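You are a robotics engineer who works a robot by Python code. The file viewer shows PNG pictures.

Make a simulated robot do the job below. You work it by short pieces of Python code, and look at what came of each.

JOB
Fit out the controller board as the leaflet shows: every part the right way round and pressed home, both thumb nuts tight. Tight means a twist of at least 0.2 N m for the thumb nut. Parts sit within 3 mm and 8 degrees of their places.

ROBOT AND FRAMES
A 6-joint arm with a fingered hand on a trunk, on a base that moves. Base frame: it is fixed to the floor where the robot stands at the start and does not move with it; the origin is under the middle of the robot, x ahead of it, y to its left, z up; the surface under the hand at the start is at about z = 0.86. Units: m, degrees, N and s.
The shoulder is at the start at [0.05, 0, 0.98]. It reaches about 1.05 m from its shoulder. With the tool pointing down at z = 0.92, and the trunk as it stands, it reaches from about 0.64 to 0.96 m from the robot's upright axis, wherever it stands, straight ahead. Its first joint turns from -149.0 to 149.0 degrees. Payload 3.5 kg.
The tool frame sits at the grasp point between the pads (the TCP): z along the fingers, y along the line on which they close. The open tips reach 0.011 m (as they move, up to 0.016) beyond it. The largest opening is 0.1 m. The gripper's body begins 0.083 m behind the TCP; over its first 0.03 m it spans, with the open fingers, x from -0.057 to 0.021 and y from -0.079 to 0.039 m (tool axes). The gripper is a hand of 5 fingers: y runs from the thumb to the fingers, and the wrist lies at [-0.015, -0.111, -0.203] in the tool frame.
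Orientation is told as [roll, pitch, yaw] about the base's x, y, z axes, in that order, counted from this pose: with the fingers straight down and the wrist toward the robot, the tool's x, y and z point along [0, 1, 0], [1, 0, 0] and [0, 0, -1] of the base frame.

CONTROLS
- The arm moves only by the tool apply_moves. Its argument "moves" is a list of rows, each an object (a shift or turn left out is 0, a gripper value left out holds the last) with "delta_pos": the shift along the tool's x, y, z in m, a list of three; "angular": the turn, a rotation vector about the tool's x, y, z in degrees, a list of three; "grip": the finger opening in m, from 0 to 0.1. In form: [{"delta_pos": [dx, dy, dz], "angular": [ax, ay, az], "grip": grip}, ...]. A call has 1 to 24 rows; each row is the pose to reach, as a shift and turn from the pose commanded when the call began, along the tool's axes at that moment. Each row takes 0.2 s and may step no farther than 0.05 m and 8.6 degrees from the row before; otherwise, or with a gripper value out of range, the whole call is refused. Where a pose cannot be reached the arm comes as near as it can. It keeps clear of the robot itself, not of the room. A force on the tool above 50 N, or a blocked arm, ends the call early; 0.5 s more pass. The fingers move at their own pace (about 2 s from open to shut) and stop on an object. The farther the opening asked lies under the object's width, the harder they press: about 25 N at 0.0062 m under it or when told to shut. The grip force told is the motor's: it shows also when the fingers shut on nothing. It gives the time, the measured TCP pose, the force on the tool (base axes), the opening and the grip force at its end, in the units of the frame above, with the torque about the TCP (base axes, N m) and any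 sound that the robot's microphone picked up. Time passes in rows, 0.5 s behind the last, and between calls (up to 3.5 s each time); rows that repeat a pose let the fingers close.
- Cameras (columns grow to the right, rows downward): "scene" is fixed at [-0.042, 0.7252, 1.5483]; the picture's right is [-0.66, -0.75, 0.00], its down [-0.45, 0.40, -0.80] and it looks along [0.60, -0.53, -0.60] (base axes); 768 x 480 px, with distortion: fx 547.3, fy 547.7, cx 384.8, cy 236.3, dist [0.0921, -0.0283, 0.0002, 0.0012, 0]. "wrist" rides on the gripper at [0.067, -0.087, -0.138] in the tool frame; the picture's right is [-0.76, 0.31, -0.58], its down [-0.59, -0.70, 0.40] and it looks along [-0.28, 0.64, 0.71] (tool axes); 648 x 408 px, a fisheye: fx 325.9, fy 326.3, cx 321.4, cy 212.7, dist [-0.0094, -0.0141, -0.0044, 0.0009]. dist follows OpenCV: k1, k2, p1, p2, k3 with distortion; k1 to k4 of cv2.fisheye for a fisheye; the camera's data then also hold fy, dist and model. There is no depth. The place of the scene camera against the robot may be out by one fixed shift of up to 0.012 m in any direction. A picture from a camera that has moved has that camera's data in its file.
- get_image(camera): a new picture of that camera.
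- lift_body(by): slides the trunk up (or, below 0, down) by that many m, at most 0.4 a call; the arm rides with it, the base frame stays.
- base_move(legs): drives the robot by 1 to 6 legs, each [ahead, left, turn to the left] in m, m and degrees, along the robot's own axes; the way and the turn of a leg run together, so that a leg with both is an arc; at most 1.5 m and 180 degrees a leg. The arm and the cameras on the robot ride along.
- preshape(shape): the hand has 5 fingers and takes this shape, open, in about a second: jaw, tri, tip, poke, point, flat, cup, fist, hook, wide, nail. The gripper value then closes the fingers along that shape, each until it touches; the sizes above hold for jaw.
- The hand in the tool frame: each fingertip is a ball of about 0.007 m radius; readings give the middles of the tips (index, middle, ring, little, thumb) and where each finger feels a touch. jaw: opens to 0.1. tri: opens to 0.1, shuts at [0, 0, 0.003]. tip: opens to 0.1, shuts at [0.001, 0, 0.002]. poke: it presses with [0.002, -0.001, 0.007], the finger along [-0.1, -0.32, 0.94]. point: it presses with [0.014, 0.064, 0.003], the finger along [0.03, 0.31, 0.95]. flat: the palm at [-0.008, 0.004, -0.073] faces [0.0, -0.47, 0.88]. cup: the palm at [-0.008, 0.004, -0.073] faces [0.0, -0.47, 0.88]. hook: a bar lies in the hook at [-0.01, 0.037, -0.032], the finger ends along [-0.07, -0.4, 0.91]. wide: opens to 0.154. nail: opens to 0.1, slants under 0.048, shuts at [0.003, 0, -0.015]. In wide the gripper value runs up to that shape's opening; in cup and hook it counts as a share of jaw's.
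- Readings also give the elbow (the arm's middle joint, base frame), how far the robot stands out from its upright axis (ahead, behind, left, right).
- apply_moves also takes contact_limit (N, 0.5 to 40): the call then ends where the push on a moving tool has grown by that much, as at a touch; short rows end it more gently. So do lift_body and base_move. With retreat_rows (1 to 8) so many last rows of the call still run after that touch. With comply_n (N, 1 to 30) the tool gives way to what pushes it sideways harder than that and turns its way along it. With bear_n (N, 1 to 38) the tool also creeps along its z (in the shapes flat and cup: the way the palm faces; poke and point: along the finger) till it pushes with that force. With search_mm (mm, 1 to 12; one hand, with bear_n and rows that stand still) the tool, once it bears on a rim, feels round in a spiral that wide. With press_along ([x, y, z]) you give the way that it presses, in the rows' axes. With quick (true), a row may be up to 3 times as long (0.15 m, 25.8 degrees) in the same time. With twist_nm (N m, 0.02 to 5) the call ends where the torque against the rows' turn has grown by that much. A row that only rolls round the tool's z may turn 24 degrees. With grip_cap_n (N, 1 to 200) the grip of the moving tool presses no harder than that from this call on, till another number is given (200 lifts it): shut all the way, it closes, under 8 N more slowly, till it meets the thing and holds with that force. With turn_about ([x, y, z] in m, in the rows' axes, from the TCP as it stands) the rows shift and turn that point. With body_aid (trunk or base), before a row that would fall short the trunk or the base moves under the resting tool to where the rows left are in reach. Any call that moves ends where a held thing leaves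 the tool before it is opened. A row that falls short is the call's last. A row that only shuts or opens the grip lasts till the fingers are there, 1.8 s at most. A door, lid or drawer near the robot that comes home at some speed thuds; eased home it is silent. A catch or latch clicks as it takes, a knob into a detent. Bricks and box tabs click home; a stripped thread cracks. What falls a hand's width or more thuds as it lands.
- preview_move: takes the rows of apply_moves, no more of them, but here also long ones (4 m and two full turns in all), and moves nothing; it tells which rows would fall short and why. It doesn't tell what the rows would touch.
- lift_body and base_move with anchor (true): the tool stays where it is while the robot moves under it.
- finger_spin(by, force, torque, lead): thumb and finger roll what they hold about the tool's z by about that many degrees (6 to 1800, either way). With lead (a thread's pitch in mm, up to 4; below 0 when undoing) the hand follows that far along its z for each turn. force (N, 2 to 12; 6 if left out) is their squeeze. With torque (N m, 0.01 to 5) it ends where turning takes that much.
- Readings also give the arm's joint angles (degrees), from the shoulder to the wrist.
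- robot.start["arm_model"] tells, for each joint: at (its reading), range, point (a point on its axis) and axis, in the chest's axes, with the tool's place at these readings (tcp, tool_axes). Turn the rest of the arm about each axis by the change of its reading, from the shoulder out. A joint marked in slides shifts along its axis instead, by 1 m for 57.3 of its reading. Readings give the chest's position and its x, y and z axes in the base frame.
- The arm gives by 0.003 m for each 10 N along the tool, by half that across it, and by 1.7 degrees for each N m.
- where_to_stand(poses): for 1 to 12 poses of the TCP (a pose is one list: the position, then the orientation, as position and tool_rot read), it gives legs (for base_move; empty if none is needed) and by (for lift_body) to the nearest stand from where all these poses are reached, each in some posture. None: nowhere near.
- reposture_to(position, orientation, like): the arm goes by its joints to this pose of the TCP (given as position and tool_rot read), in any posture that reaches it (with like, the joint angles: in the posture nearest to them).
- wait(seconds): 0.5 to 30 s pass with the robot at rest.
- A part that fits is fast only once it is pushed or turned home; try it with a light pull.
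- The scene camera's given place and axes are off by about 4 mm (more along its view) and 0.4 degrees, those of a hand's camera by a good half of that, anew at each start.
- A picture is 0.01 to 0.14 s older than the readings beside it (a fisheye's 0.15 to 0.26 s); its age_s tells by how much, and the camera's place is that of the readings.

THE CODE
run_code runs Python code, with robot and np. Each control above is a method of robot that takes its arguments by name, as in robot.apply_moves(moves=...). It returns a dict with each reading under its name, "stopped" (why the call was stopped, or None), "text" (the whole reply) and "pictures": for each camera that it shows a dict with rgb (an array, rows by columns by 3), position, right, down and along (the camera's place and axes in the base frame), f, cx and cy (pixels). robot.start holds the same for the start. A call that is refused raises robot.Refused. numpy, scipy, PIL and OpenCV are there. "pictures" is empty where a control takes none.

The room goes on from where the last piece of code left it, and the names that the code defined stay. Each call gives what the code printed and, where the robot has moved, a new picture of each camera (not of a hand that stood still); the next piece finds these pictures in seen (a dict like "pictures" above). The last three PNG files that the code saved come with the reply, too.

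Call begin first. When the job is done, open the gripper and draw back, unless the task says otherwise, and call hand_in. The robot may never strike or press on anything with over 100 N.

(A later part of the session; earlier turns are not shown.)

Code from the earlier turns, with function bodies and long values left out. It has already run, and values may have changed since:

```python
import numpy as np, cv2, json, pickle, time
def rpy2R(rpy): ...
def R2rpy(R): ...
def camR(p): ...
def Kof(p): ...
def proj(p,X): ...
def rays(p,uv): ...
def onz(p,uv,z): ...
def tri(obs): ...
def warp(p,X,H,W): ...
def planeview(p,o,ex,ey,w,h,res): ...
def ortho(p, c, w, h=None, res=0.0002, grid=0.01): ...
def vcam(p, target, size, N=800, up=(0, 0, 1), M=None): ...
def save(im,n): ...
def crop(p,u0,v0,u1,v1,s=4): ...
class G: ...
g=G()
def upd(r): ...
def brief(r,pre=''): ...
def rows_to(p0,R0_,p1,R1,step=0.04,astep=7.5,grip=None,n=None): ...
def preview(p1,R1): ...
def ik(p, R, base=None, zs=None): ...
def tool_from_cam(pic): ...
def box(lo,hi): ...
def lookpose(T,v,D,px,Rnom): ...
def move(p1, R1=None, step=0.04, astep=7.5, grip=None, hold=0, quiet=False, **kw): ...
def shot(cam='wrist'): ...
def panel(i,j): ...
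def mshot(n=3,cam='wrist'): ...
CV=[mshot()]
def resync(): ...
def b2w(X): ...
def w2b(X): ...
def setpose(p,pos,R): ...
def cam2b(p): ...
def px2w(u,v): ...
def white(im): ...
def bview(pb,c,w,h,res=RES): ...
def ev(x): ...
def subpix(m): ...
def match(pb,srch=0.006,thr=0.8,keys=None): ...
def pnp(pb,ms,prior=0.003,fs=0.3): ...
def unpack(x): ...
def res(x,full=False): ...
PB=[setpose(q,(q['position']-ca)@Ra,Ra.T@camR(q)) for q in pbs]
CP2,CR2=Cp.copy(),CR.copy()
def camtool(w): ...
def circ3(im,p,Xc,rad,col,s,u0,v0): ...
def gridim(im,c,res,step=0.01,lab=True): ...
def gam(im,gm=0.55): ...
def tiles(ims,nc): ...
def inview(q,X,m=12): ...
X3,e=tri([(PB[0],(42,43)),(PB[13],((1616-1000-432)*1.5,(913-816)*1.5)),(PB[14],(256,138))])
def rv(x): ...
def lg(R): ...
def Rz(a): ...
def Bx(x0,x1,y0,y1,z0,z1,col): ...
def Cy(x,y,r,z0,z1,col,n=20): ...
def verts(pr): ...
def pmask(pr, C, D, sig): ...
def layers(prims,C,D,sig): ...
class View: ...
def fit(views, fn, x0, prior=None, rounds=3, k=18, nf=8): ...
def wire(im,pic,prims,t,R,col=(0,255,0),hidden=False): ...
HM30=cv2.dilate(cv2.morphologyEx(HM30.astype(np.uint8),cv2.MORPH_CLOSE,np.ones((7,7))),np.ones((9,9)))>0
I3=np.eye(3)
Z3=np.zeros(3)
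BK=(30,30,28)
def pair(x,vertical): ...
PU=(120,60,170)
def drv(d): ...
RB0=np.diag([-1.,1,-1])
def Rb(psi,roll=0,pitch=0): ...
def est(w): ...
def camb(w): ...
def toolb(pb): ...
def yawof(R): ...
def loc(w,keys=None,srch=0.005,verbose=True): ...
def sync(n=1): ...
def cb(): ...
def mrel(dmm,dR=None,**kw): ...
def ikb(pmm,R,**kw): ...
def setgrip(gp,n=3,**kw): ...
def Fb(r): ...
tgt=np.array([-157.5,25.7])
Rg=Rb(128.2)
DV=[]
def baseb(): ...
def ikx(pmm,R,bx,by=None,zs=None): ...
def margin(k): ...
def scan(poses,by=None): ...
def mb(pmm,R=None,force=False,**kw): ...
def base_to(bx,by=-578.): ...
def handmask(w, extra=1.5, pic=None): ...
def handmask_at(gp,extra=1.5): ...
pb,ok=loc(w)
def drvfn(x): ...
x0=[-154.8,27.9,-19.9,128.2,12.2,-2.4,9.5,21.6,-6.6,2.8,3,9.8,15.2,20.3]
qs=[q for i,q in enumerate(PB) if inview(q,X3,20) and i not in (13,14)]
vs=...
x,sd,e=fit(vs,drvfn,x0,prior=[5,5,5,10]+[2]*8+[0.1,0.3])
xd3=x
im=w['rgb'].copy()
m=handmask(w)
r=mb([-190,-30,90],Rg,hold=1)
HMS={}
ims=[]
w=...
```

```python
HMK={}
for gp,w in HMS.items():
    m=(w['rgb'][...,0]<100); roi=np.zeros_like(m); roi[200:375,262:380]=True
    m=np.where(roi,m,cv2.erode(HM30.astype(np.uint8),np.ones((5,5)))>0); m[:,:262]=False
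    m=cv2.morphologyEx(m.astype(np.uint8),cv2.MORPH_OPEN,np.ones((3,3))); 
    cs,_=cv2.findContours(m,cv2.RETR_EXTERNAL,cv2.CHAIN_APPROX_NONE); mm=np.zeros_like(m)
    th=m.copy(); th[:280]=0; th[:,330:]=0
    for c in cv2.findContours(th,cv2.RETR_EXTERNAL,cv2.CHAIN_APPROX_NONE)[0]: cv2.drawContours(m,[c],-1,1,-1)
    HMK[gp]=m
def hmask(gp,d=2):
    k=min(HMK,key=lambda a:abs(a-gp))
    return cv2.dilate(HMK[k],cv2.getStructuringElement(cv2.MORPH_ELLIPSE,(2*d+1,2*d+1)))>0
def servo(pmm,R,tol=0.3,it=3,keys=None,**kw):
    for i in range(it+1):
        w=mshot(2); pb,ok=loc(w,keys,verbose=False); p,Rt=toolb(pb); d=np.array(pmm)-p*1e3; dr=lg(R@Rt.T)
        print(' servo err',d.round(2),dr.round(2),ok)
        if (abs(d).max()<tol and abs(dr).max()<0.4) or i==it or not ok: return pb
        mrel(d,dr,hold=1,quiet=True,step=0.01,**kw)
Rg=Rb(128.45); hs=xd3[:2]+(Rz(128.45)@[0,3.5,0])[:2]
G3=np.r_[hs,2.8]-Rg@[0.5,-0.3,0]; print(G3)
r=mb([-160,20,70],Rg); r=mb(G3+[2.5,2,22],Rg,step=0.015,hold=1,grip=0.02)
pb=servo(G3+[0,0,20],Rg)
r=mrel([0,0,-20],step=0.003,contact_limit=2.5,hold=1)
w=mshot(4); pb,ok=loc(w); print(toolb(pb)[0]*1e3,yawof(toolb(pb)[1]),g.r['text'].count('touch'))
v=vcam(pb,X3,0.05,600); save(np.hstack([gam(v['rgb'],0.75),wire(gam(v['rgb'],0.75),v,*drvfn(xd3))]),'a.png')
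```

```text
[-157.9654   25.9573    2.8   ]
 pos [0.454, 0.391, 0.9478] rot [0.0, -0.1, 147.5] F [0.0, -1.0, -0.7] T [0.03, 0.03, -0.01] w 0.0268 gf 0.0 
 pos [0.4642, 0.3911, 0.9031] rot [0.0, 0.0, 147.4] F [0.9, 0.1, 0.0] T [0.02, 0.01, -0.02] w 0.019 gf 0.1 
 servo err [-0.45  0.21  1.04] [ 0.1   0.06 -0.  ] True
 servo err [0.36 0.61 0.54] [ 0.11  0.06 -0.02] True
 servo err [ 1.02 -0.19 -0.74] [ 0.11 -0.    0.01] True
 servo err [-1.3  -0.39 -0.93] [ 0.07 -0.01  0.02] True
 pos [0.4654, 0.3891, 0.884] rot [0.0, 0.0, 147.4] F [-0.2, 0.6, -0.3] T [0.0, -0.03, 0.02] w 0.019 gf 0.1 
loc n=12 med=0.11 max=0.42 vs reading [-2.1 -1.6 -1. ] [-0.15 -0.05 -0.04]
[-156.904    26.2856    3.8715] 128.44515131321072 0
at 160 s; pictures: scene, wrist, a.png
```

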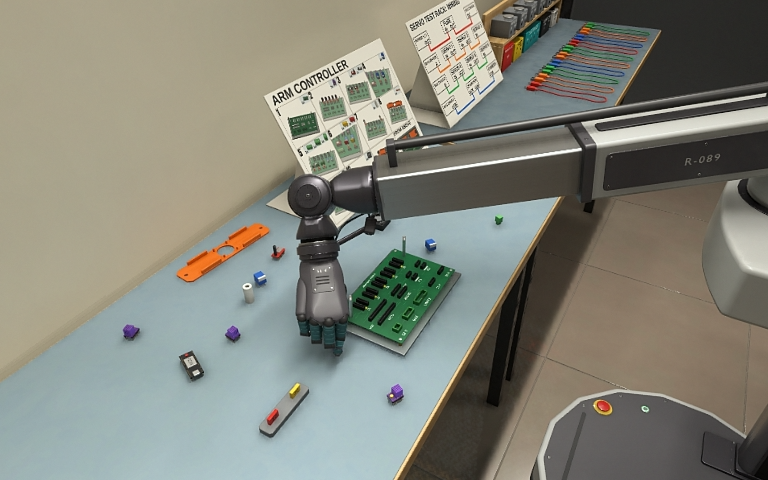

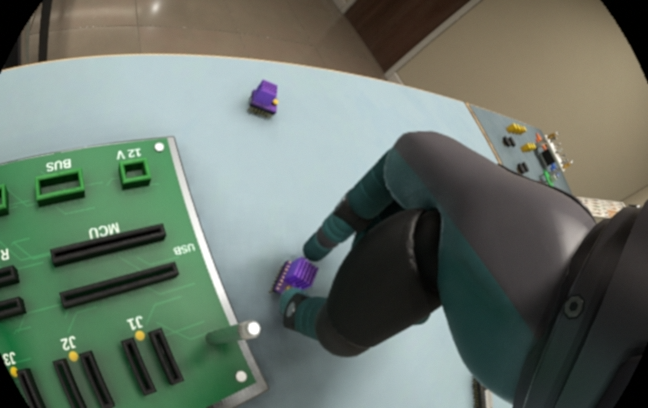

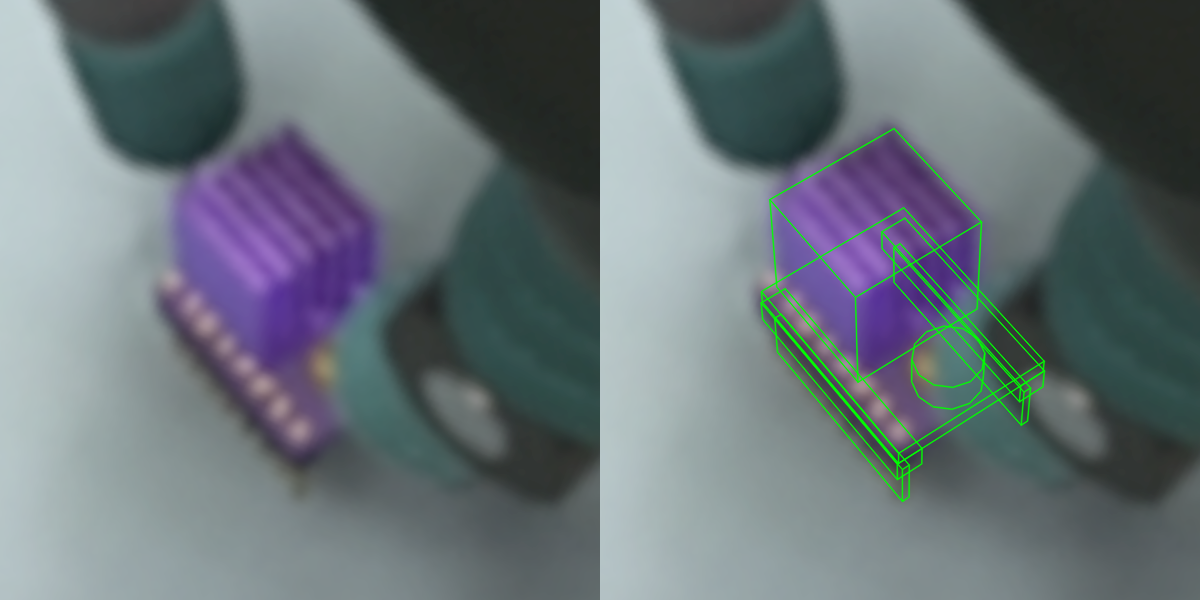

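```python
r=mrel([0,0,20],step=0.005,hold=2)
def meas(n=1,keys=None):
    w=mshot(n); pb,ok=loc(w,keys,verbose=False); p,Rt=toolb(pb); return p*1e3,Rt,pb
p0=meas(2)[0]; c0=cb()[0]
for i in range(3): print('rep',(meas(1)[0]-p0).round(2))
for i in range(3):
    r=upd(robot.wait(seconds=1)); print('wait',(meas(1)[0]-p0).round(2))
for d in [[0,0,0]]*2+[[0.4,0,0]]*4+[[-0.4,0,0]]*4+[[0,0.4,0]]*4+[[0,-0.4,0]]*4+[[0,0,0.4]]*4+[[0,0,-0.4]]*4:
    r=mrel(d,hold=1,quiet=True); m=meas(1)[0]; print((cb()[0]-c0).round(1),(m-p0).round(2),(m-p0-cb()[0]+c0).round(2),r['joint angles'],r['chest position'])
```

```text
pos [0.4643, 0.3896, 0.9026] rot [0.0, 0.0, 147.4] F [-0.2, -0.6, -0.1] T [0.03, -0.01, -0.03] w 0.019 gf 0.0 
rep [-0.  0. -0.]
rep [ 0. -0.  0.]
rep [ 0.   -0.    0.01]
wait [ 0.   -0.02 -0.21]
wait [ 0.01 -0.01 -0.18]
wait [ 0.01 -0.02 -0.2 ]
[0. 0. 0.] [ 0.01 -0.   -0.17] [ 0.01 -0.   -0.17] [-30.8, 83.1, 0.0, 15.3, 36.7, -89.0, -100.1] [0.04, -0.2403, 1.1962]
[0. 0. 0.] [ 0.02  0.   -0.17] [ 0.02  0.   -0.17] [-30.8, 83.1, 0.0, 15.3, 36.7, -89.0, -100.1] [0.04, -0.2403, 1.1962]
[0.4 0.  0. ] [0.65 0.39 0.33] [0.25 0.39 0.33] [-30.7, 83.2, 0.0, 15.3, 36.7, -89.1, -100.1] [0.04, -0.2404, 1.1962]
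[0.8 0.  0. ] [0.88 0.49 0.44] [0.08 0.49 0.44] [-30.7, 83.2, 0.0, 15.3, 36.7, -89.1, -100.1] [0.04, -0.2403, 1.1962]
[1.2 0.  0. ] [0.86 0.49 0.45] [-0.34  0.49  0.45] [-30.7, 83.2, 0.0, 15.3, 36.7, -89.1, -100.1] [0.04, -0.2403, 1.1962]
[1.6 0.  0. ] [1.5  0.91 0.21] [-0.1   0.91  0.21] [-30.6, 83.2, 0.0, 15.3, 36.7, -89.1, -100.2] [0.04, -0.2404, 1.1962]
[1.2 0.  0. ] [ 1.68  0.99 -0.09] [ 0.48  0.99 -0.09] [-30.6, 83.2, 0.0, 15.3, 36.7, -89.1, -100.2] [0.04, -0.2403, 1.1962]
[0.8 0.  0. ] [ 1.67  0.99 -0.08] [ 0.87  0.99 -0.08] [-30.7, 83.2, 0.0, 15.3, 36.7, -89.1, -100.1] [0.04, -0.2403, 1.1962]
[0.4 0.  0. ] [0.73 0.55 0.67] [0.33 0.55 0.67] [-30.7, 83.2, 0.0, 15.3, 36.7, -89.1, -100.1] [0.04, -0.2403, 1.1962]
[-0.  0.  0.] [0.76 0.55 0.7 ] [0.76 0.55 0.7 ] [-30.7, 83.2, 0.0, 15.3, 36.7, -89.1, -100.1] [0.04, -0.2403, 1.1962]
[-0.   0.4  0. ] [0.27 1.21 0.3 ] [0.27 0.81 0.3 ] [-30.7, 83.2, 0.0, 15.4, 36.7, -89.1, -100.1] [0.04, -0.2403, 1.1962]
[-0.   0.8  0. ] [0.15 1.44 0.03] [0.15 0.64 0.03] [-30.7, 83.2, 0.0, 15.4, 36.7, -89.1, -100.1] [0.04, -0.2403, 1.1962]
[-0.   1.2  0. ] [0.14 1.44 0.02] [0.14 0.24 0.02] [-30.7, 83.2, 0.0, 15.4, 36.7, -89.1, -100.1] [0.04, -0.2403, 1.1962]
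[-0.   1.6  0. ] [ 0.12  1.44 -0.  ] [ 0.12 -0.16 -0.  ] [-30.7, 83.2, 0.0, 15.5, 36.7, -89.1, -100.1] [0.04, -0.2403, 1.1962]
[-0.   1.2  0. ] [-0.43  2.25 -0.44] [-0.43  1.05 -0.44] [-30.7, 83.2, 0.0, 15.4, 36.7, -89.1, -100.1] [0.04, -0.2403, 1.1962]
[-0.   0.8  0. ] [-0.04  1.63 -0.1 ] [-0.04  0.83 -0.1 ] [-30.7, 83.2, 0.0, 15.4, 36.7, -89.1, -100.1] [0.04, -0.2404, 1.1962]
[-0.   0.4  0. ] [0.03 1.43 0.1 ] [0.03 1.03 0.1 ] [-30.7, 83.2, 0.0, 15.4, 36.7, -89.1, -100.1] [0.04, -0.2403, 1.1962]
[-0.  0.  0.] [0.04 1.42 0.12] [0.04 1.42 0.12] [-30.7, 83.2, 0.0, 15.4, 36.7, -89.1, -100.1] [0.04, -0.2403, 1.1962]
[-0.   0.   0.4] [0.06 1.41 0.18] [ 0.06  1.41 -0.22] [-30.7, 83.2, 0.0, 15.3, 36.7, -89.1, -100.1] [0.04, -0.2404, 1.1962]
[-0.   0.   0.8] [0.49 0.56 0.78] [ 0.49  0.56 -0.02] [-30.7, 83.2, 0.0, 15.3, 36.7, -89.1, -100.1] [0.04, -0.2403, 1.1962]
[-0.   0.   1.2] [0.44 0.6  1.1 ] [ 0.44  0.6  -0.1 ] [-30.7, 83.3, 0.0, 15.3, 36.7, -89.1, -100.1] [0.04, -0.2403, 1.1962]
[-0.   0.   1.6] [0.43 0.56 1.29] [ 0.43  0.56 -0.31] [-30.7, 83.3, 0.0, 15.3, 36.7, -89.2, -100.0] [0.04, -0.2403, 1.1962]
[-0.   0.   1.2] [0.39 0.6  1.97] [0.39 0.6  0.77] [-30.7, 83.3, 0.0, 15.3, 36.7, -89.1, -100.0] [0.04, -0.2403, 1.1962]
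[-0.   0.   0.8] [0.32 0.57 1.45] [0.32 0.57 0.65] [-30.7, 83.2, 0.0, 15.3, 36.7, -89.1, -100.1] [0.04, -0.2403, 1.1962]
[-0.   0.   0.4] [0.25 0.62 0.91] [0.25 0.62 0.51] [-30.7, 83.2, 0.0, 15.3, 36.7, -89.1, -100.1] [0.04, -0.2403, 1.1962]
[-0.  0.  0.] [0.23 0.6  0.73] [0.23 0.6  0.73] [-30.7, 83.2, 0.0, 15.3, 36.7, -89.1, -100.1] [0.04, -0.2403, 1.1962]
at 178 s; pictures: scene, wrist
```

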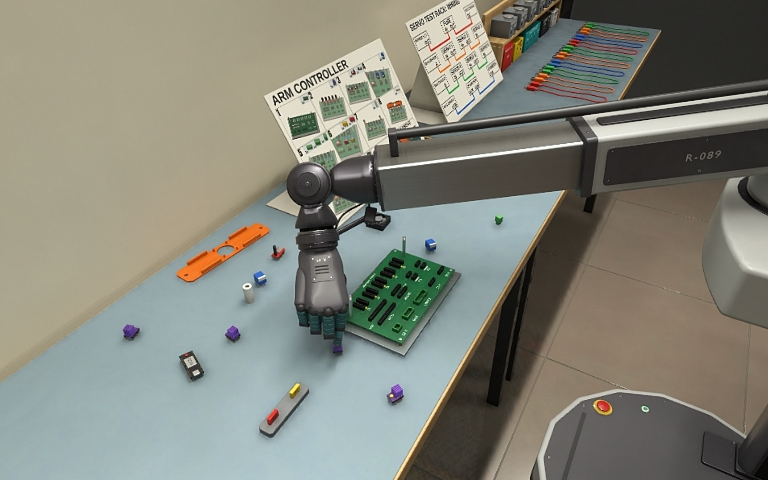

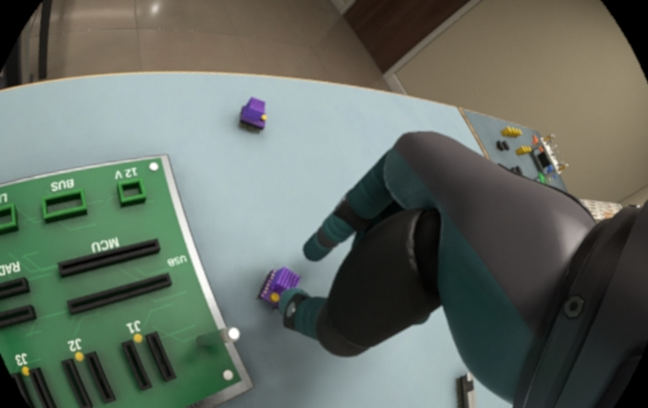

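```python
p,Rt,pb=meas(); print(p)
r=mrel(G3-p-[0,0,0.3],step=0.003,contact_limit=2.5,hold=2)
p,Rt,pb=meas(3); print(p-G3); pbA=pb
r=setgrip(0.0,4,grip_cap_n=6); print(r['text'])
p,Rt,pb=meas(3); print(p-G3)
ims=[]
for q in (pbA,pb):
    v=vcam(q,X3,0.05,600); ims.append(wire(gam(v['rgb'],0.75),v,*drvfn(xd3)))
save(np.hstack(ims),'a.png')
```

```text
[-156.519    26.1397   23.4344]
 pos [0.4627, 0.3914, 0.8823] rot [0.0, 0.0, 147.4] F [0.8, -0.2, -1.4] T [-0.02, 0.03, 0.02] w 0.019 gf 0.0 
[ 0.3289 -0.3769 -1.0523]
time_s: 181.5
position: [0.4629, 0.3912, 0.8827]
tool_rot: [0.0, 0.0, 147.4]
wrist_force: [1.2, -0.6, 1.2]
mean force: [-0.04, -0.04, 0.55]
ft_torque: [-0.02, -0.01, 0.02]
width: 0.0172
grasp_force: 6.0
shape: tip
fingertips: [[0.0017, 0.0141, 0.0035], [-0.0095, -0.0153, -0.0411], [-0.023, -0.0188, -0.0493], [-0.0308, -0.0179, -0.0585], [0.0007, -0.0093, 0.0014]]
touch: [[0.0015, 0.0085, 0.003], -, -, -, [0.0007, -0.0039, 0.0038]]
joint angles: [-30.8, 81.6, 0.0, 15.5, 36.7, -87.7, -101.0]
elbow: [0.5052, 0.2676, 1.0999]
joints allow a turn about the tool's z of: [230.0, -40.0]
trunk travel left (down, up): [-0.691, 0.019]
robot x, y, heading: [0.0416, -0.2469, 19.0]
stands out: [0.746, 0.327, 0.516, 0.31]
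chest position: [0.04, -0.2405, 1.1962]
chest axes: [[0.945, 0.3271, 0.0006], [-0.3271, 0.945, -0.0015], [-0.001, 0.0012, 1.0]]
[ 0.2616 -0.0285 -1.0397]
at 181 s; pictures: scene, wrist, a.png
```

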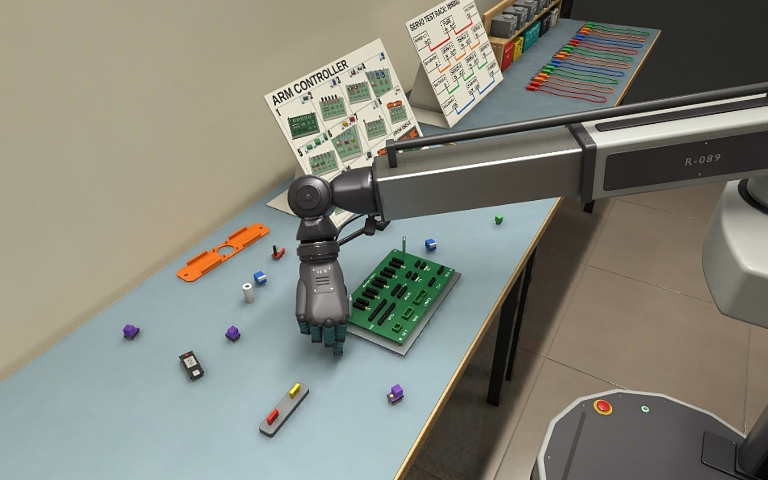

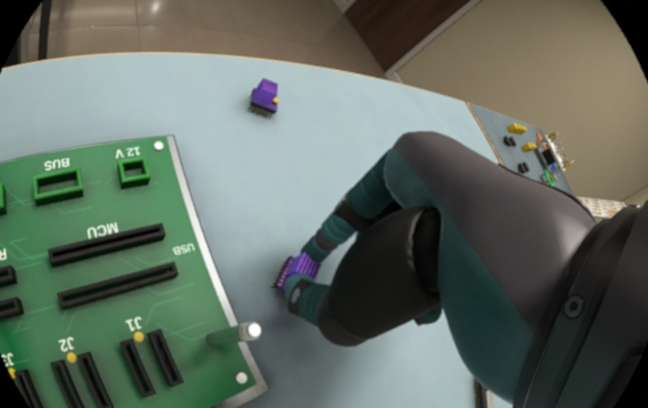

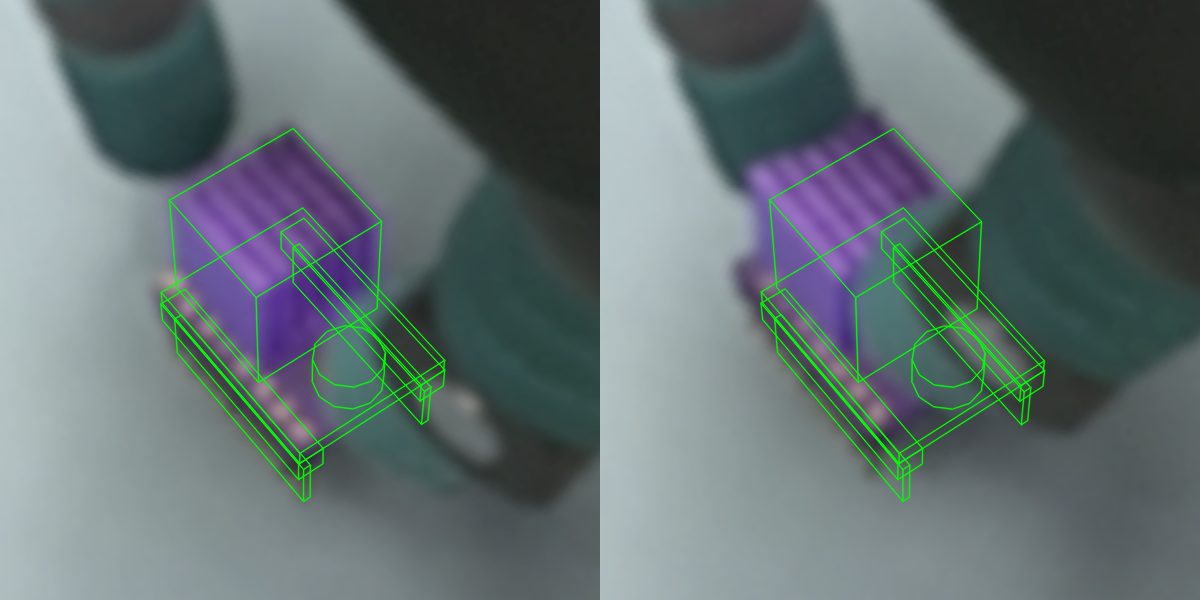

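```python
import re
def touches(r=None):
    r=r or g.r; t=r.get('touch'); return t
print(g.r.keys()); print(g.r.get('touch'))
DRV=drvfn(xd3)[0]
def tealmask(w,d=1):
    im=cv2.GaussianBlur(w['rgb'].astype(np.float32),(0,0),0.6); R_,G_,B_=im[...,0],im[...,1],im[...,2]
    m=(G_>R_*1.35+3)&(B_>R_*1.25+2)&(B_<G_*1.2)&(G_<130)&(B_>G_*0.8)
    m[:,:262]=False
    return cv2.dilate(m.astype(np.uint8),cv2.getStructuringElement(cv2.MORPH_ELLIPSE,(2*d+1,2*d+1)))>0
def fitheld(w,prims,t0,R0_,mask,prior=(1.5,1.5,1.0,4,4,4),piv=None,show='a.png',size=0.045,ground=None,margin=3):
    # t0 (mm), R0_: part pose in the tool frame; turns about piv (tool frame, mm)
    ct=camtool(w); piv=np.array([0.5,0,3.] if piv is None else piv)
    def fn(x):
        Rr=rv(x[3:]); return prims,(piv+Rr@(np.array(t0)-piv)+x[:3])*1e-3,Rr@R0_
    x=np.zeros(6)
    for k in range(2):
        v=View(ct,*fn(x),margin=margin,mask=mask,ground=ground)
        xs=x.copy(); x,sd,e=fit([v],fn,np.zeros(6),prior=prior)
    _,t,R=fn(x)
    print('held dx',x.round(2),'sd',sd.round(2),'e',np.round(e,1),'t',(t*1e3).round(2),'rot vs nominal',lg(R@RB0).round(1))
    if show:
        c=np.vstack([verts(p) for p in prims]); c=(c.min(0)+c.max(0))/2
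        vc=vcam(ct,R@c+t,size,600,up=(0,0,-1)); q=dict(ct); im=ct['rgb'].copy(); im[mask]=im[mask]*0.6+np.array([60,0,0]); q['rgb']=im
        save(np.hstack([gam(vc['rgb'],0.7),wire(gam(vcam(q,R@c+t,size,600,up=(0,0,-1))['rgb'],0.7),vc,prims,t,R)]),show)
    return t*1e3,R
r=setgrip(0.0,4,grip_cap_n=15); print(r['fingertips'],r.get('touch'),r['grasp_force'],r['wrist_force'])
w=mshot(3)
t0=RB0@np.array([0,-3.5,-21.8])+[0.5,2.3,0]
mk=lambda w:(hmask(0.004,1)&(np.arange(408)[:,None]>272))|tealmask(w)
tH,RH=fitheld(w,DRV,t0,RB0,mk(w),ground=0,show='a.png')
r=mrel([0,0,30],step=0.006,hold=2); print(r['fingertips'],r.get('touch'))
w=mshot(3)
tH,RH=fitheld(w,DRV,t0,RB0,mk(w),show='b.png')
```

```text
dict_keys(['stopped', 'text', 'time_s', 'position', 'tool_rot', 'wrist_force', 'mean force', 'ft_torque', 'width', 'grasp_force', 'shape', 'fingertips', 'touch', 'joint angles', 'elbow', "joints allow a turn about the tool's z of", 'trunk travel left (down, up)', 'robot x, y, heading', 'stands out', 'chest position', 'chest axes', 'pictures'])
[[0.0015, 0.0085, 0.003], None, None, None, [0.0007, -0.0039, 0.0038]]
[[0.001, 0.0125, 0.0033], [-0.0079, -0.0154, -0.048], [-0.0226, -0.0197, -0.0552], [-0.0321, -0.0166, -0.0628], [0.0001, -0.0087, 0.003]] [[0.0008, 0.008, 0.0033], None, None, None, [-0.0001, -0.0053, 0.0028]] 15.3 [0.3, 0.0, 2.3]
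held dx [-1.28  1.73  0.1   2.75  5.47 -3.59] sd [0.27 0.4  0.65 1.02 0.52 0.51] e [14.8] t [ 0.9  -0.42 21.74] rot vs nominal [ 2.8  5.5 -3.6]
 pos [0.4644, 0.3901, 0.9132] rot [0.0, 0.0, 147.4] F [0.4, -0.9, 0.5] T [0.02, 0.0, 0.01] w 0.0154 gf 15.0 
[[0.0022, 0.0135, 0.0031], [-0.0083, -0.0161, -0.049], [-0.0226, -0.0197, -0.0552], [-0.0321, -0.0166, -0.0628], [-0.0002, -0.008, 0.0023]] [[0.0013, 0.0087, 0.0036], None, None, None, [0.0004, -0.0025, 0.0025]]
held dx [-0.51  1.18 -0.54  0.15  1.85 -1.5 ] sd [0.26 0.37 0.59 0.9  0.51 0.44] e [15.2] t [ 0.56 -0.07 21.25] rot vs nominal [ 0.2  1.9 -1.5]
at 184 s; pictures: scene, wrist, a.png, b.png
```

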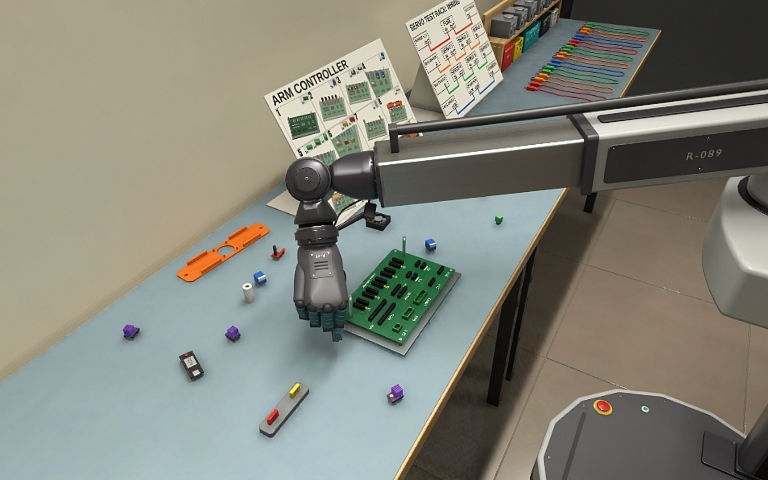

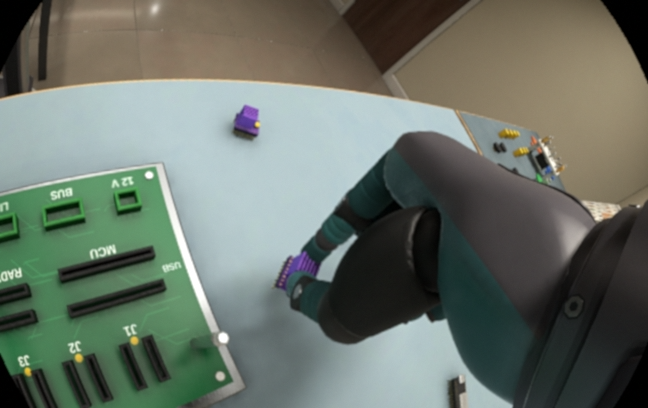

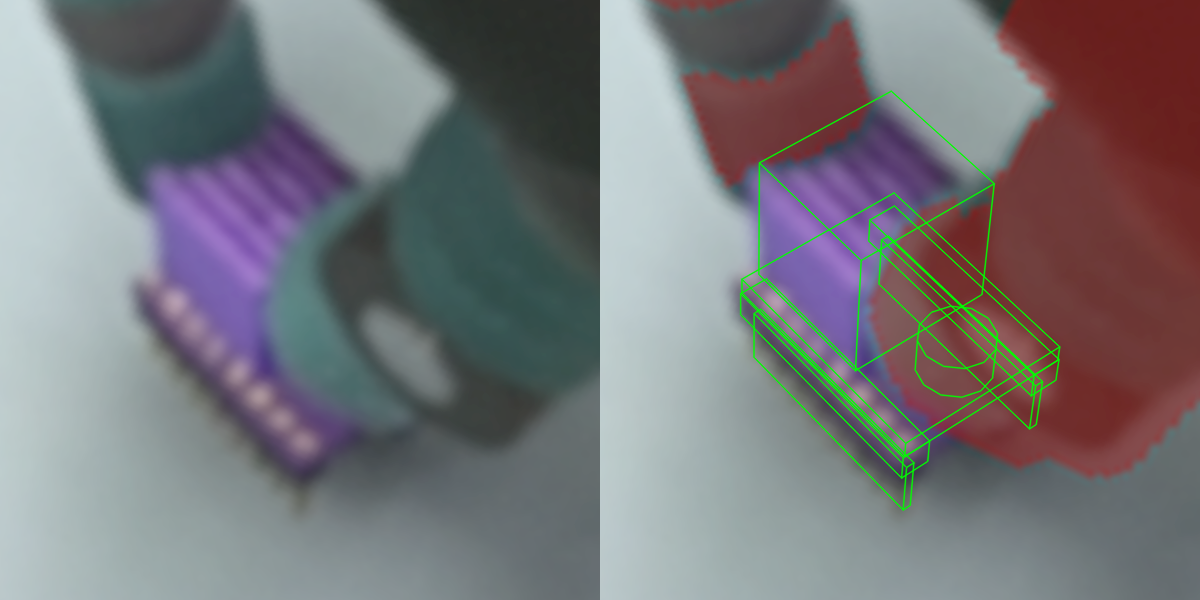

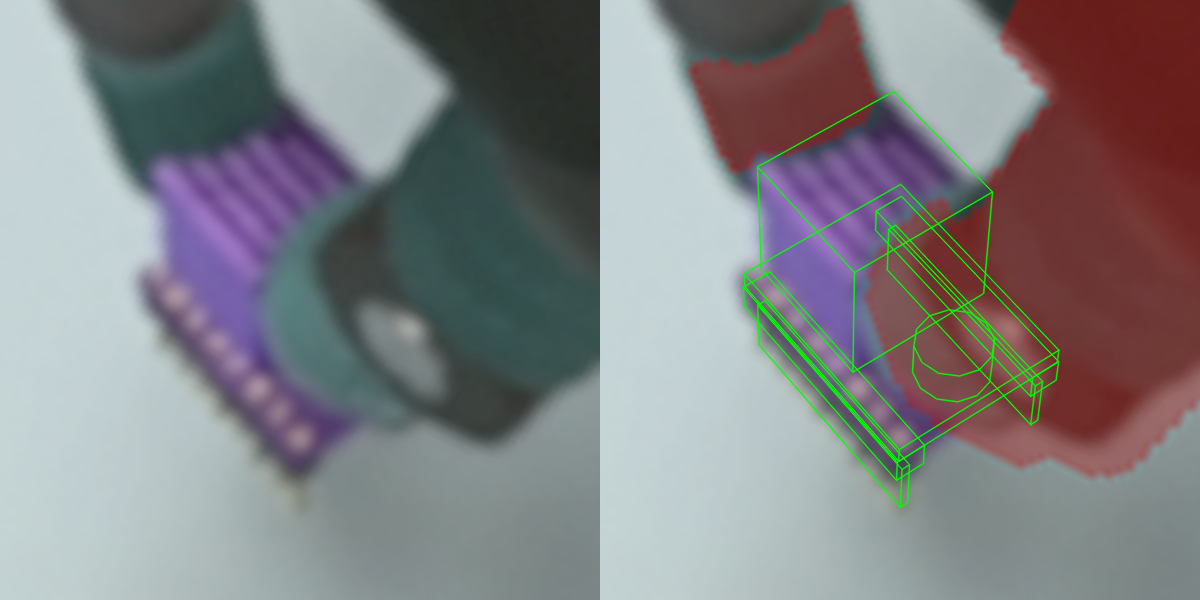

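```python
lib6=r'''
def layers(prims,C,D,sig):
    T=np.ones(len(D)); Ms={}; cols={}
    order=sorted(range(len(prims)),key=lambda i:(prims[i].get('lay',i),-np.linalg.norm(prims[i]['poly'].mean(0)-C[:2])))
    for i in order[::-1]:
        pr=prims[i]; gk=pr.get('grp',i)
        if pr['t']=='d':
            c=np.r_[pr['poly'].mean(0),pr['z1']]-C; L=np.linalg.norm(c); a=np.sqrt(np.maximum(2-2*D@(c/L),0)); rr=pr['r']/L
            s2=sig**2+rr**2/4; al=np.minimum(rr**2/(2*s2),0.95)*np.exp(-a*a/(2*s2)); W=[np.ones(len(D))]
        else: al,W=pmask(pr,C,D,sig)
        if pr.get('flat'): W=[sum(W)]
        for k,wk in enumerate(W):
            Ms[gk,k]=Ms.get((gk,k),0)+T*al*wk; cols[gk,k]=pr['col']*(1.0 if k==0 else 0.7)
        T=T*(1-al)
    return np.array(list(Ms.values())).T,np.array(list(cols.values())),T
def Dot(x,y,z,r,col):
    p=Cy(x,y,r,z-0.01,z,col,6); p['t']='d'; p['r']=r*1e-3; return p
def L_(p,lay,grp=None,flat=False):
    p['lay']=lay; p['flat']=flat
    if grp is not None: p['grp']=grp
    return p
'''
open('lib6.py','w').write(lib6); exec(lib6)
def drvprims(d):
    hw,y0,y1,zt,py,pr,ph,pl,W,L,ft,padx,padz,pit,pady=d; zp=9.6; P=[]
    for s in (-1,1):
        for k in range(8):
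            y=(k-3.5)*pit; P.append(L_(Bx(s*6.35-0.32,s*6.35+0.32,y-0.32,y+0.32,zp-pl,zp-4,(150,130,80)),0,'pin',True))
            P.append(L_(Dot(s*padx,y+pady,zp+padz,0.75,(220,190,170)),3,'pad'))
        P.append(L_(Bx(s*6.35-1.25,s*6.35+1.25,-L/2,L/2,zp-4.1,zp-1.6,BK),1,'hd'))
    P.append(L_(Bx(-W/2,W/2,-L/2,L/2,zp-1.6,zp,(110,50,130)),2,'pcb'))
    P.append(L_(Cy(0,py,pr,zp,zp+ph,(240,200,90),12),4,'pot'))
    P.append(L_(Bx(-hw/2,hw/2,y0,y1,zp,zt,PU),5,'hs'))
    for k in range(6):
        xc=(k-2.5)*(hw-ft)/5; P.append(L_(Bx(xc-ft/2,xc+ft/2,y0,y1,zt-0.02,zt,(170,100,220)),6,'fin',True))
    return P
drvfn=lambda x:(drvprims(x[4:]),np.array(x[:3])*1e-3,Rz(x[3]))
x0=[-154.7,27.9,-20,128.4, 12.2,-2.4,9.5,21.8,-6.5,2.8,3.2,9.6,15.2,20.3,1.1,6.35,0.2,2.54,0]
qs=[PB[i] for i in (1,7,8,9,12)]
t0_=time.time()
vs=[View(q,*drvfn(x0),margin=3,mask=HM30,ground=0) for q in qs]+[View(q,*drvfn(x0),margin=3,mask=hmask(gp,3),ground=0) for q,gp in [(DV[0],0.032),(DV[1],0.032),(DV[2],0.032),(DV[4],0.026),(pbA,0.02)]]
x,sd,e=fit(vs,drvfn,x0,prior=[5,5,5,10]+[2]*8+[0.2,0.3,0.3,0.3,0.5,0.1,0.3],rounds=2,nf=4); print(x.round(2),sd.round(2),np.round(e,1),time.time()-t0_); xd3=x
def synth(v,prims,t,R):
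    F,c=v.res(prims,t,R,True); im=v.pic['rgb'].copy(); im[v.v,v.u]=np.clip(F,0,255); q=dict(v.pic); q['rgb']=im; return q
ims=[gam(vcam(v.pic,X3,0.04,400)['rgb'],0.75) for v in vs[-4:]]+[gam(vcam(synth(v,*drvfn(x)),X3,0.04,400)['rgb'],0.75) for v in vs[-4:]]
save(tiles(ims,4),'a.png')
```

```text
[-155.06   27.92  -19.89  128.61   11.88   -2.65    9.1    21.95   -6.67    2.76    3.07   10.27   14.92   19.85    0.58    6.51    0.53    2.56    0.23] [0.06 0.03 0.11 0.12 0.06 0.06 0.07 0.1  0.06 0.05 0.14 0.3  0.14 0.09 0.09 0.04 0.12 0.01 0.07] [9.7 7.4 6.1 7.6 8.7 9.1 8.4 7.6 8.6 8.1] 41.35310077667236
at 184 s; pictures: a.png
```

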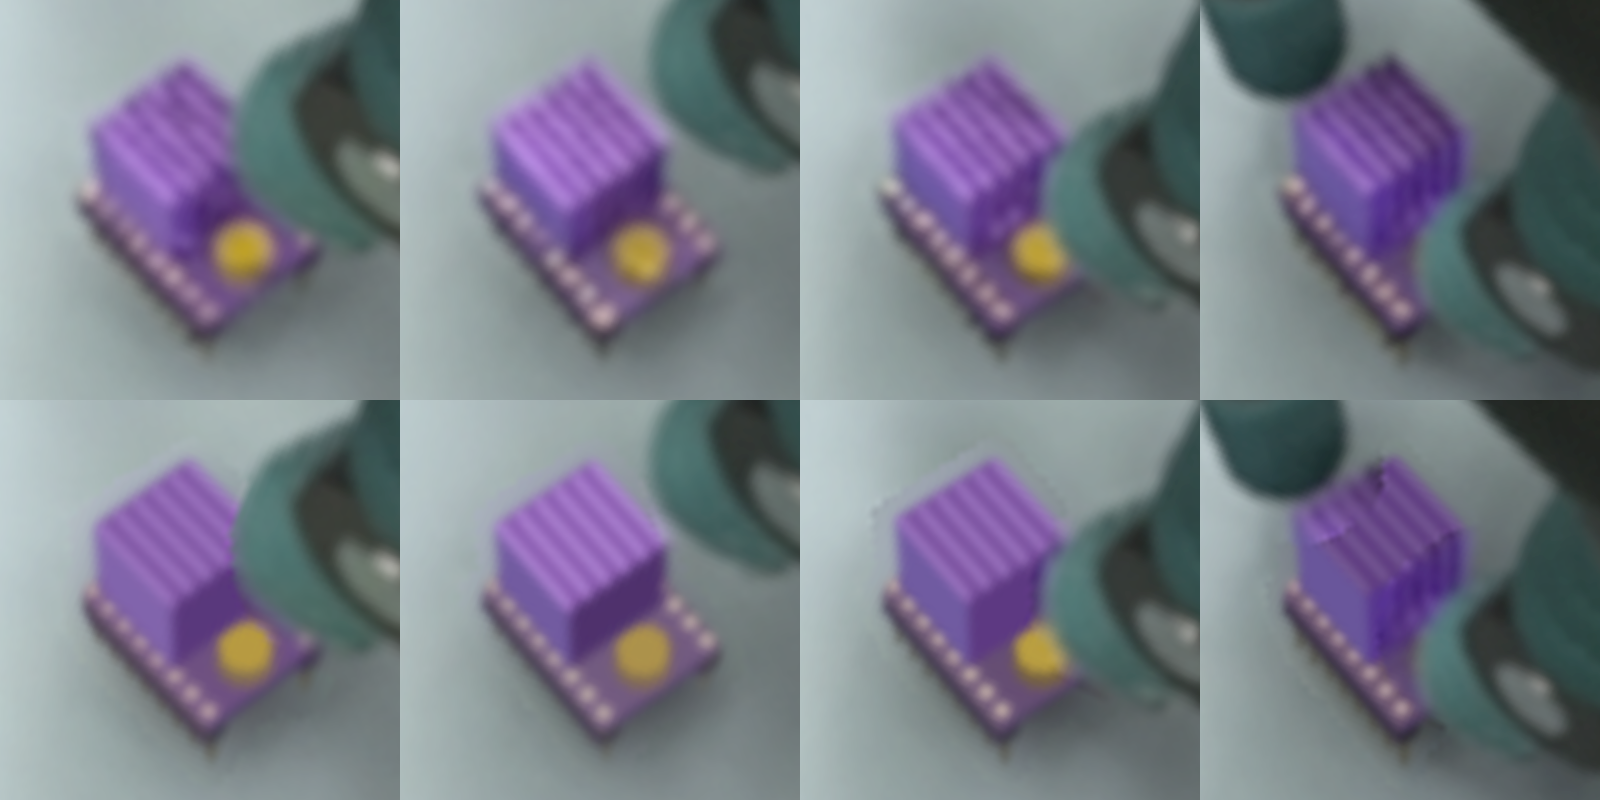

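```python
dd=xd3[4:].copy(); dd[[1,2,4]]-=0.2; dd[14]=0.03; dd[7]=10.0; DRV=drvprims(dd)
def gripmask(w,d=2):
    m=tealmask(w,0).astype(np.uint8); m=cv2.morphologyEx(m,cv2.MORPH_OPEN,np.ones((2,2)))
    n,lab,st,cen=cv2.connectedComponentsWithStats(m); out=np.zeros_like(m)
    ct=camtool(w); ft=w['ft']; ui=proj(ct,ft[0])[0]; ut=proj(ct,ft[4])[0]
    v,u=np.nonzero(m); P=np.c_[u,v]; di=np.linalg.norm(P-ui,axis=1); dt=np.linalg.norm(P-ut-[4,3],axis=1)
    ax=(ut-ui)/np.linalg.norm(ut-ui); side=(P-(ui+ut)/2)@ax>0
    for sel in [(~side)&(di<32),side&(dt<34)]:
        if sel.sum()>5: cv2.fillConvexPoly(out,cv2.convexHull(P[sel].astype(np.int32)),1)
    pm=HMK[0.004].copy(); pm[:,:326]=0; pm[:262,:340]=0
    out=cv2.dilate(out|pm,cv2.getStructuringElement(cv2.MORPH_ELLIPSE,(2*d+1,2*d+1)))
    return out>0
w=mshot(4)
t0=RB0@np.array([0,-3.0,-21.5])+[0.7,2.5,0]
tH,RH=fitheld(w,DRV,t0,RB0,gripmask(w),show='a.png')
r=mrel([0,0,70],step=0.02)
r=mb([-60,0,110],Rb(60)); r=mb([0,38,70],Rb(0),hold=2)
print(r['fingertips'],r.get('touch'))
w=mshot(4); pb,ok=loc(w)
tH2,RH2=fitheld(w,DRV,t0,RB0,gripmask(w),show='b.png')
```

```text
held dx [-0.04 -0.18 -1.14  0.6   0.85 -0.22] sd [0.2  0.26 0.48 0.43 0.3  0.02] e [9.9] t [ 0.93 -0.87 20.35] rot vs nominal [ 0.6  0.9 -0.2]
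 pos [0.4643, 0.3896, 0.9833] rot [0.0, 0.0, 147.4] F [0.5, -0.3, 0.8] T [0.01, 0.0, 0.0] w 0.0154 gf 14.2 
 pos [0.4678, 0.2909, 0.9867] rot [0.1, 0.2, 78.9] F [0.5, 1.0, -1.0] T [-0.02, 0.02, 0.02] w 0.0154 gf 14.9 
 pos [0.5233, 0.2465, 0.9474] rot [0.2, -0.1, 18.9] F [-0.1, 0.3, -0.1] T [0.02, 0.06, 0.02] w 0.0154 gf 15.1 
[[0.0008, 0.0131, 0.0032], [-0.0083, -0.0161, -0.049], [-0.0226, -0.0197, -0.0552], [-0.0321, -0.0166, -0.0628], [-0.0002, -0.008, 0.0023]] [[0.001, 0.009, 0.0037], None, None, None, [0.0003, -0.0022, 0.0023]]
loc n=19 med=0.11 max=0.16 vs reading [-1.4  0.5 -0. ] [ 0.06  0.01 -0.04]
held dx [-0.27  0.41 -0.14  0.74  0.83 -0.76] sd [0.21 0.31 0.49 0.6  0.32 0.43] e [8.3] t [ 0.69 -0.33 21.35] rot vs nominal [ 0.7  0.8 -0.8]
at 191 s; pictures: scene, wrist, a.png, b.png
```

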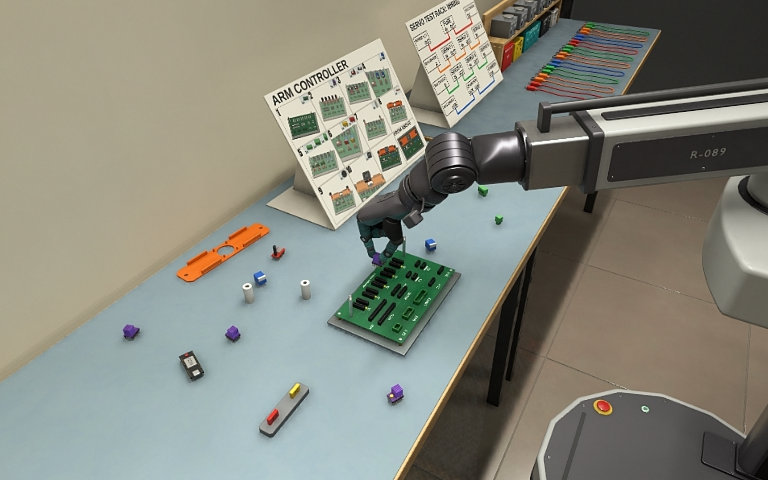

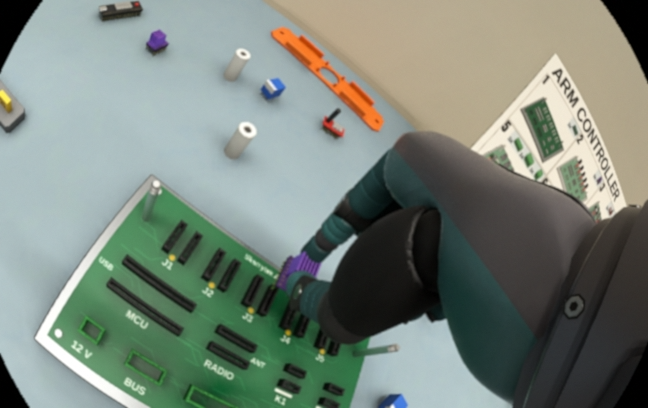

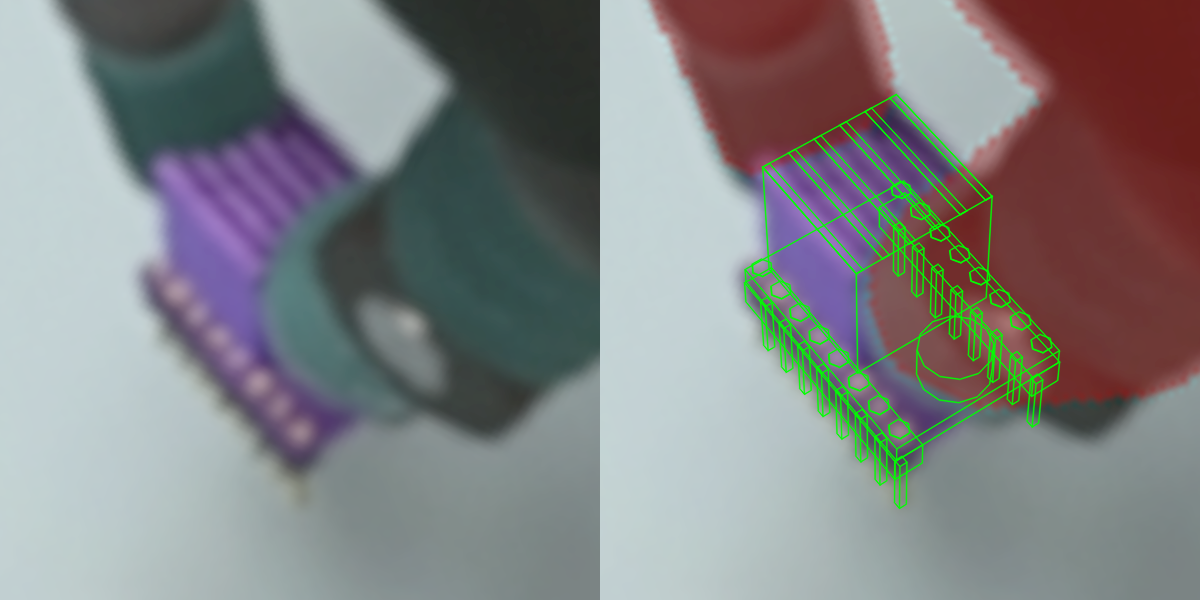

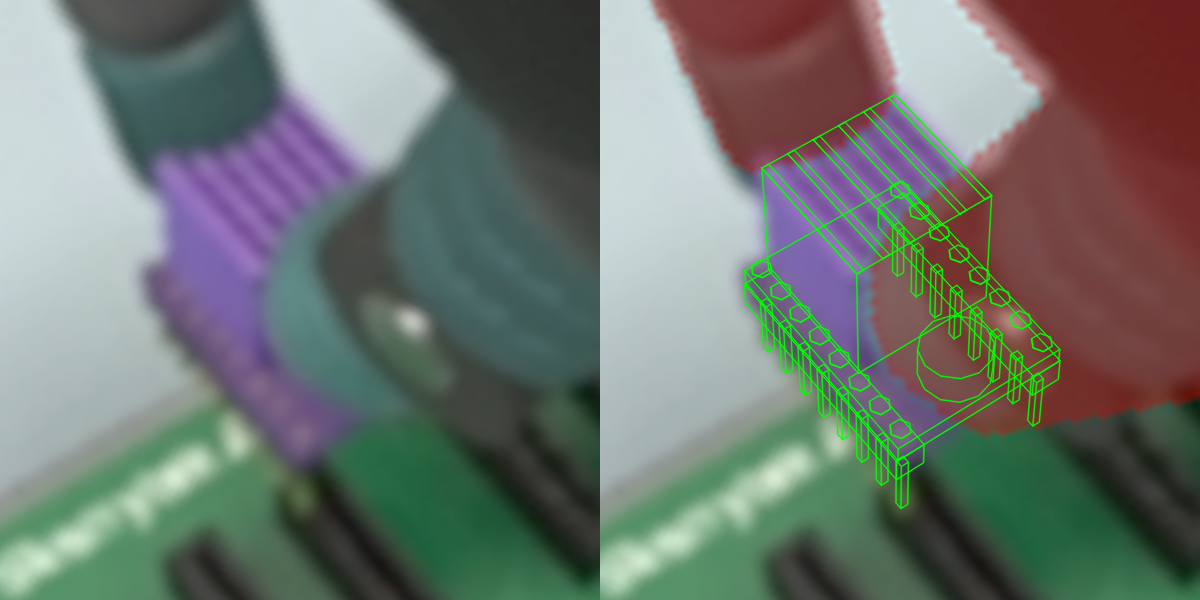

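```python
def partpose(pb):
    p,Rt=toolb(pb); return p*1e3+Rt@g.tH,Rt@g.RH
def tool_for(t,Rp=I3):
    Rt=Rp@g.RH.T; return np.array(t,float)-Rt@g.tH,Rt
def palign(t,Rp=I3,tol=0.25,it=6,keys=None,ztol=1.0,gain=0.8):
    P,R=tool_for(t,Rp)
    for i in range(it+1):
        p,Rt,pb=meas(1,keys); tp,Rq=partpose(pb); d=np.array(t)-tp; dr=lg(Rp@Rq.T)
        print(' part err',d.round(2),dr.round(2))
        if (abs(d[:2]).max()<tol and abs(d[2])<ztol and abs(dr).max()<0.5) or i==it: return pb
        if abs(dr).max()>0.35: mrel(P-p,dr,hold=3,quiet=True,step=0.005,contact_limit=4)
        else: mrel(d*(gain if abs(d).max()<1.5 else 1),None,hold=3,quiet=True,step=0.005)
def pview(pb,prims,sock=None,size=0.05,name='a.png',c=None):
    tp,Rq=partpose(pb); v=vcam(pb,tp*1e-3+[0,0,0.005] if c is None else c,size,700); im=gam(v['rgb'],0.65); im2=im.copy()
    if sock: wire(im2,v,sock,Z3,I3,(255,0,0))
    wire(im2,v,prims,tp*1e-3,Rq); save(np.hstack([im,im2]),name)
g.tH=np.array([0.62,-0.17,21.6]); g.RH=rv([0.7,0.8,-0.5])@RB0
JX=dict(J1=-64.87,J2=-32.43,J3=0.03,J4=32.46,J5=64.9); JY=38.55
T=[JX['J3'],JY,10]
P,R=tool_for(T); r=mb(P+[0,0,8],R,step=0.01,hold=2,contact_limit=4)
pb=palign([T[0],T[1],16],it=1)
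pb=palign(T)
pview(pb,DRV,pair([JX['J3'],JY,23.1,5.5,12.7,7],1))
```

```text
pos [0.5235, 0.2447, 0.9178] rot [-0.9, -0.4, 18.5] F [-0.3, 0.4, -0.4] T [0.0, -0.03, -0.06] w 0.0154 gf 14.9 
 part err [0.97 1.   0.27] [ 0.26  0.12 -0.14]
 part err [-0.25 -0.33 -0.61] [ 0.19  0.12 -0.15]
 part err [-0.25 -0.33 -6.6 ] [ 0.19  0.12 -0.15]
 part err [ 0.41 -0.63  0.4 ] [ 0.2   0.1  -0.14]
 part err [-0.07  0.54  0.45] [ 0.25  0.14 -0.14]
 part err [-0.22  0.08  0.02] [ 0.23  0.12 -0.16]
at 197 s; pictures: scene, wrist, a.png
```

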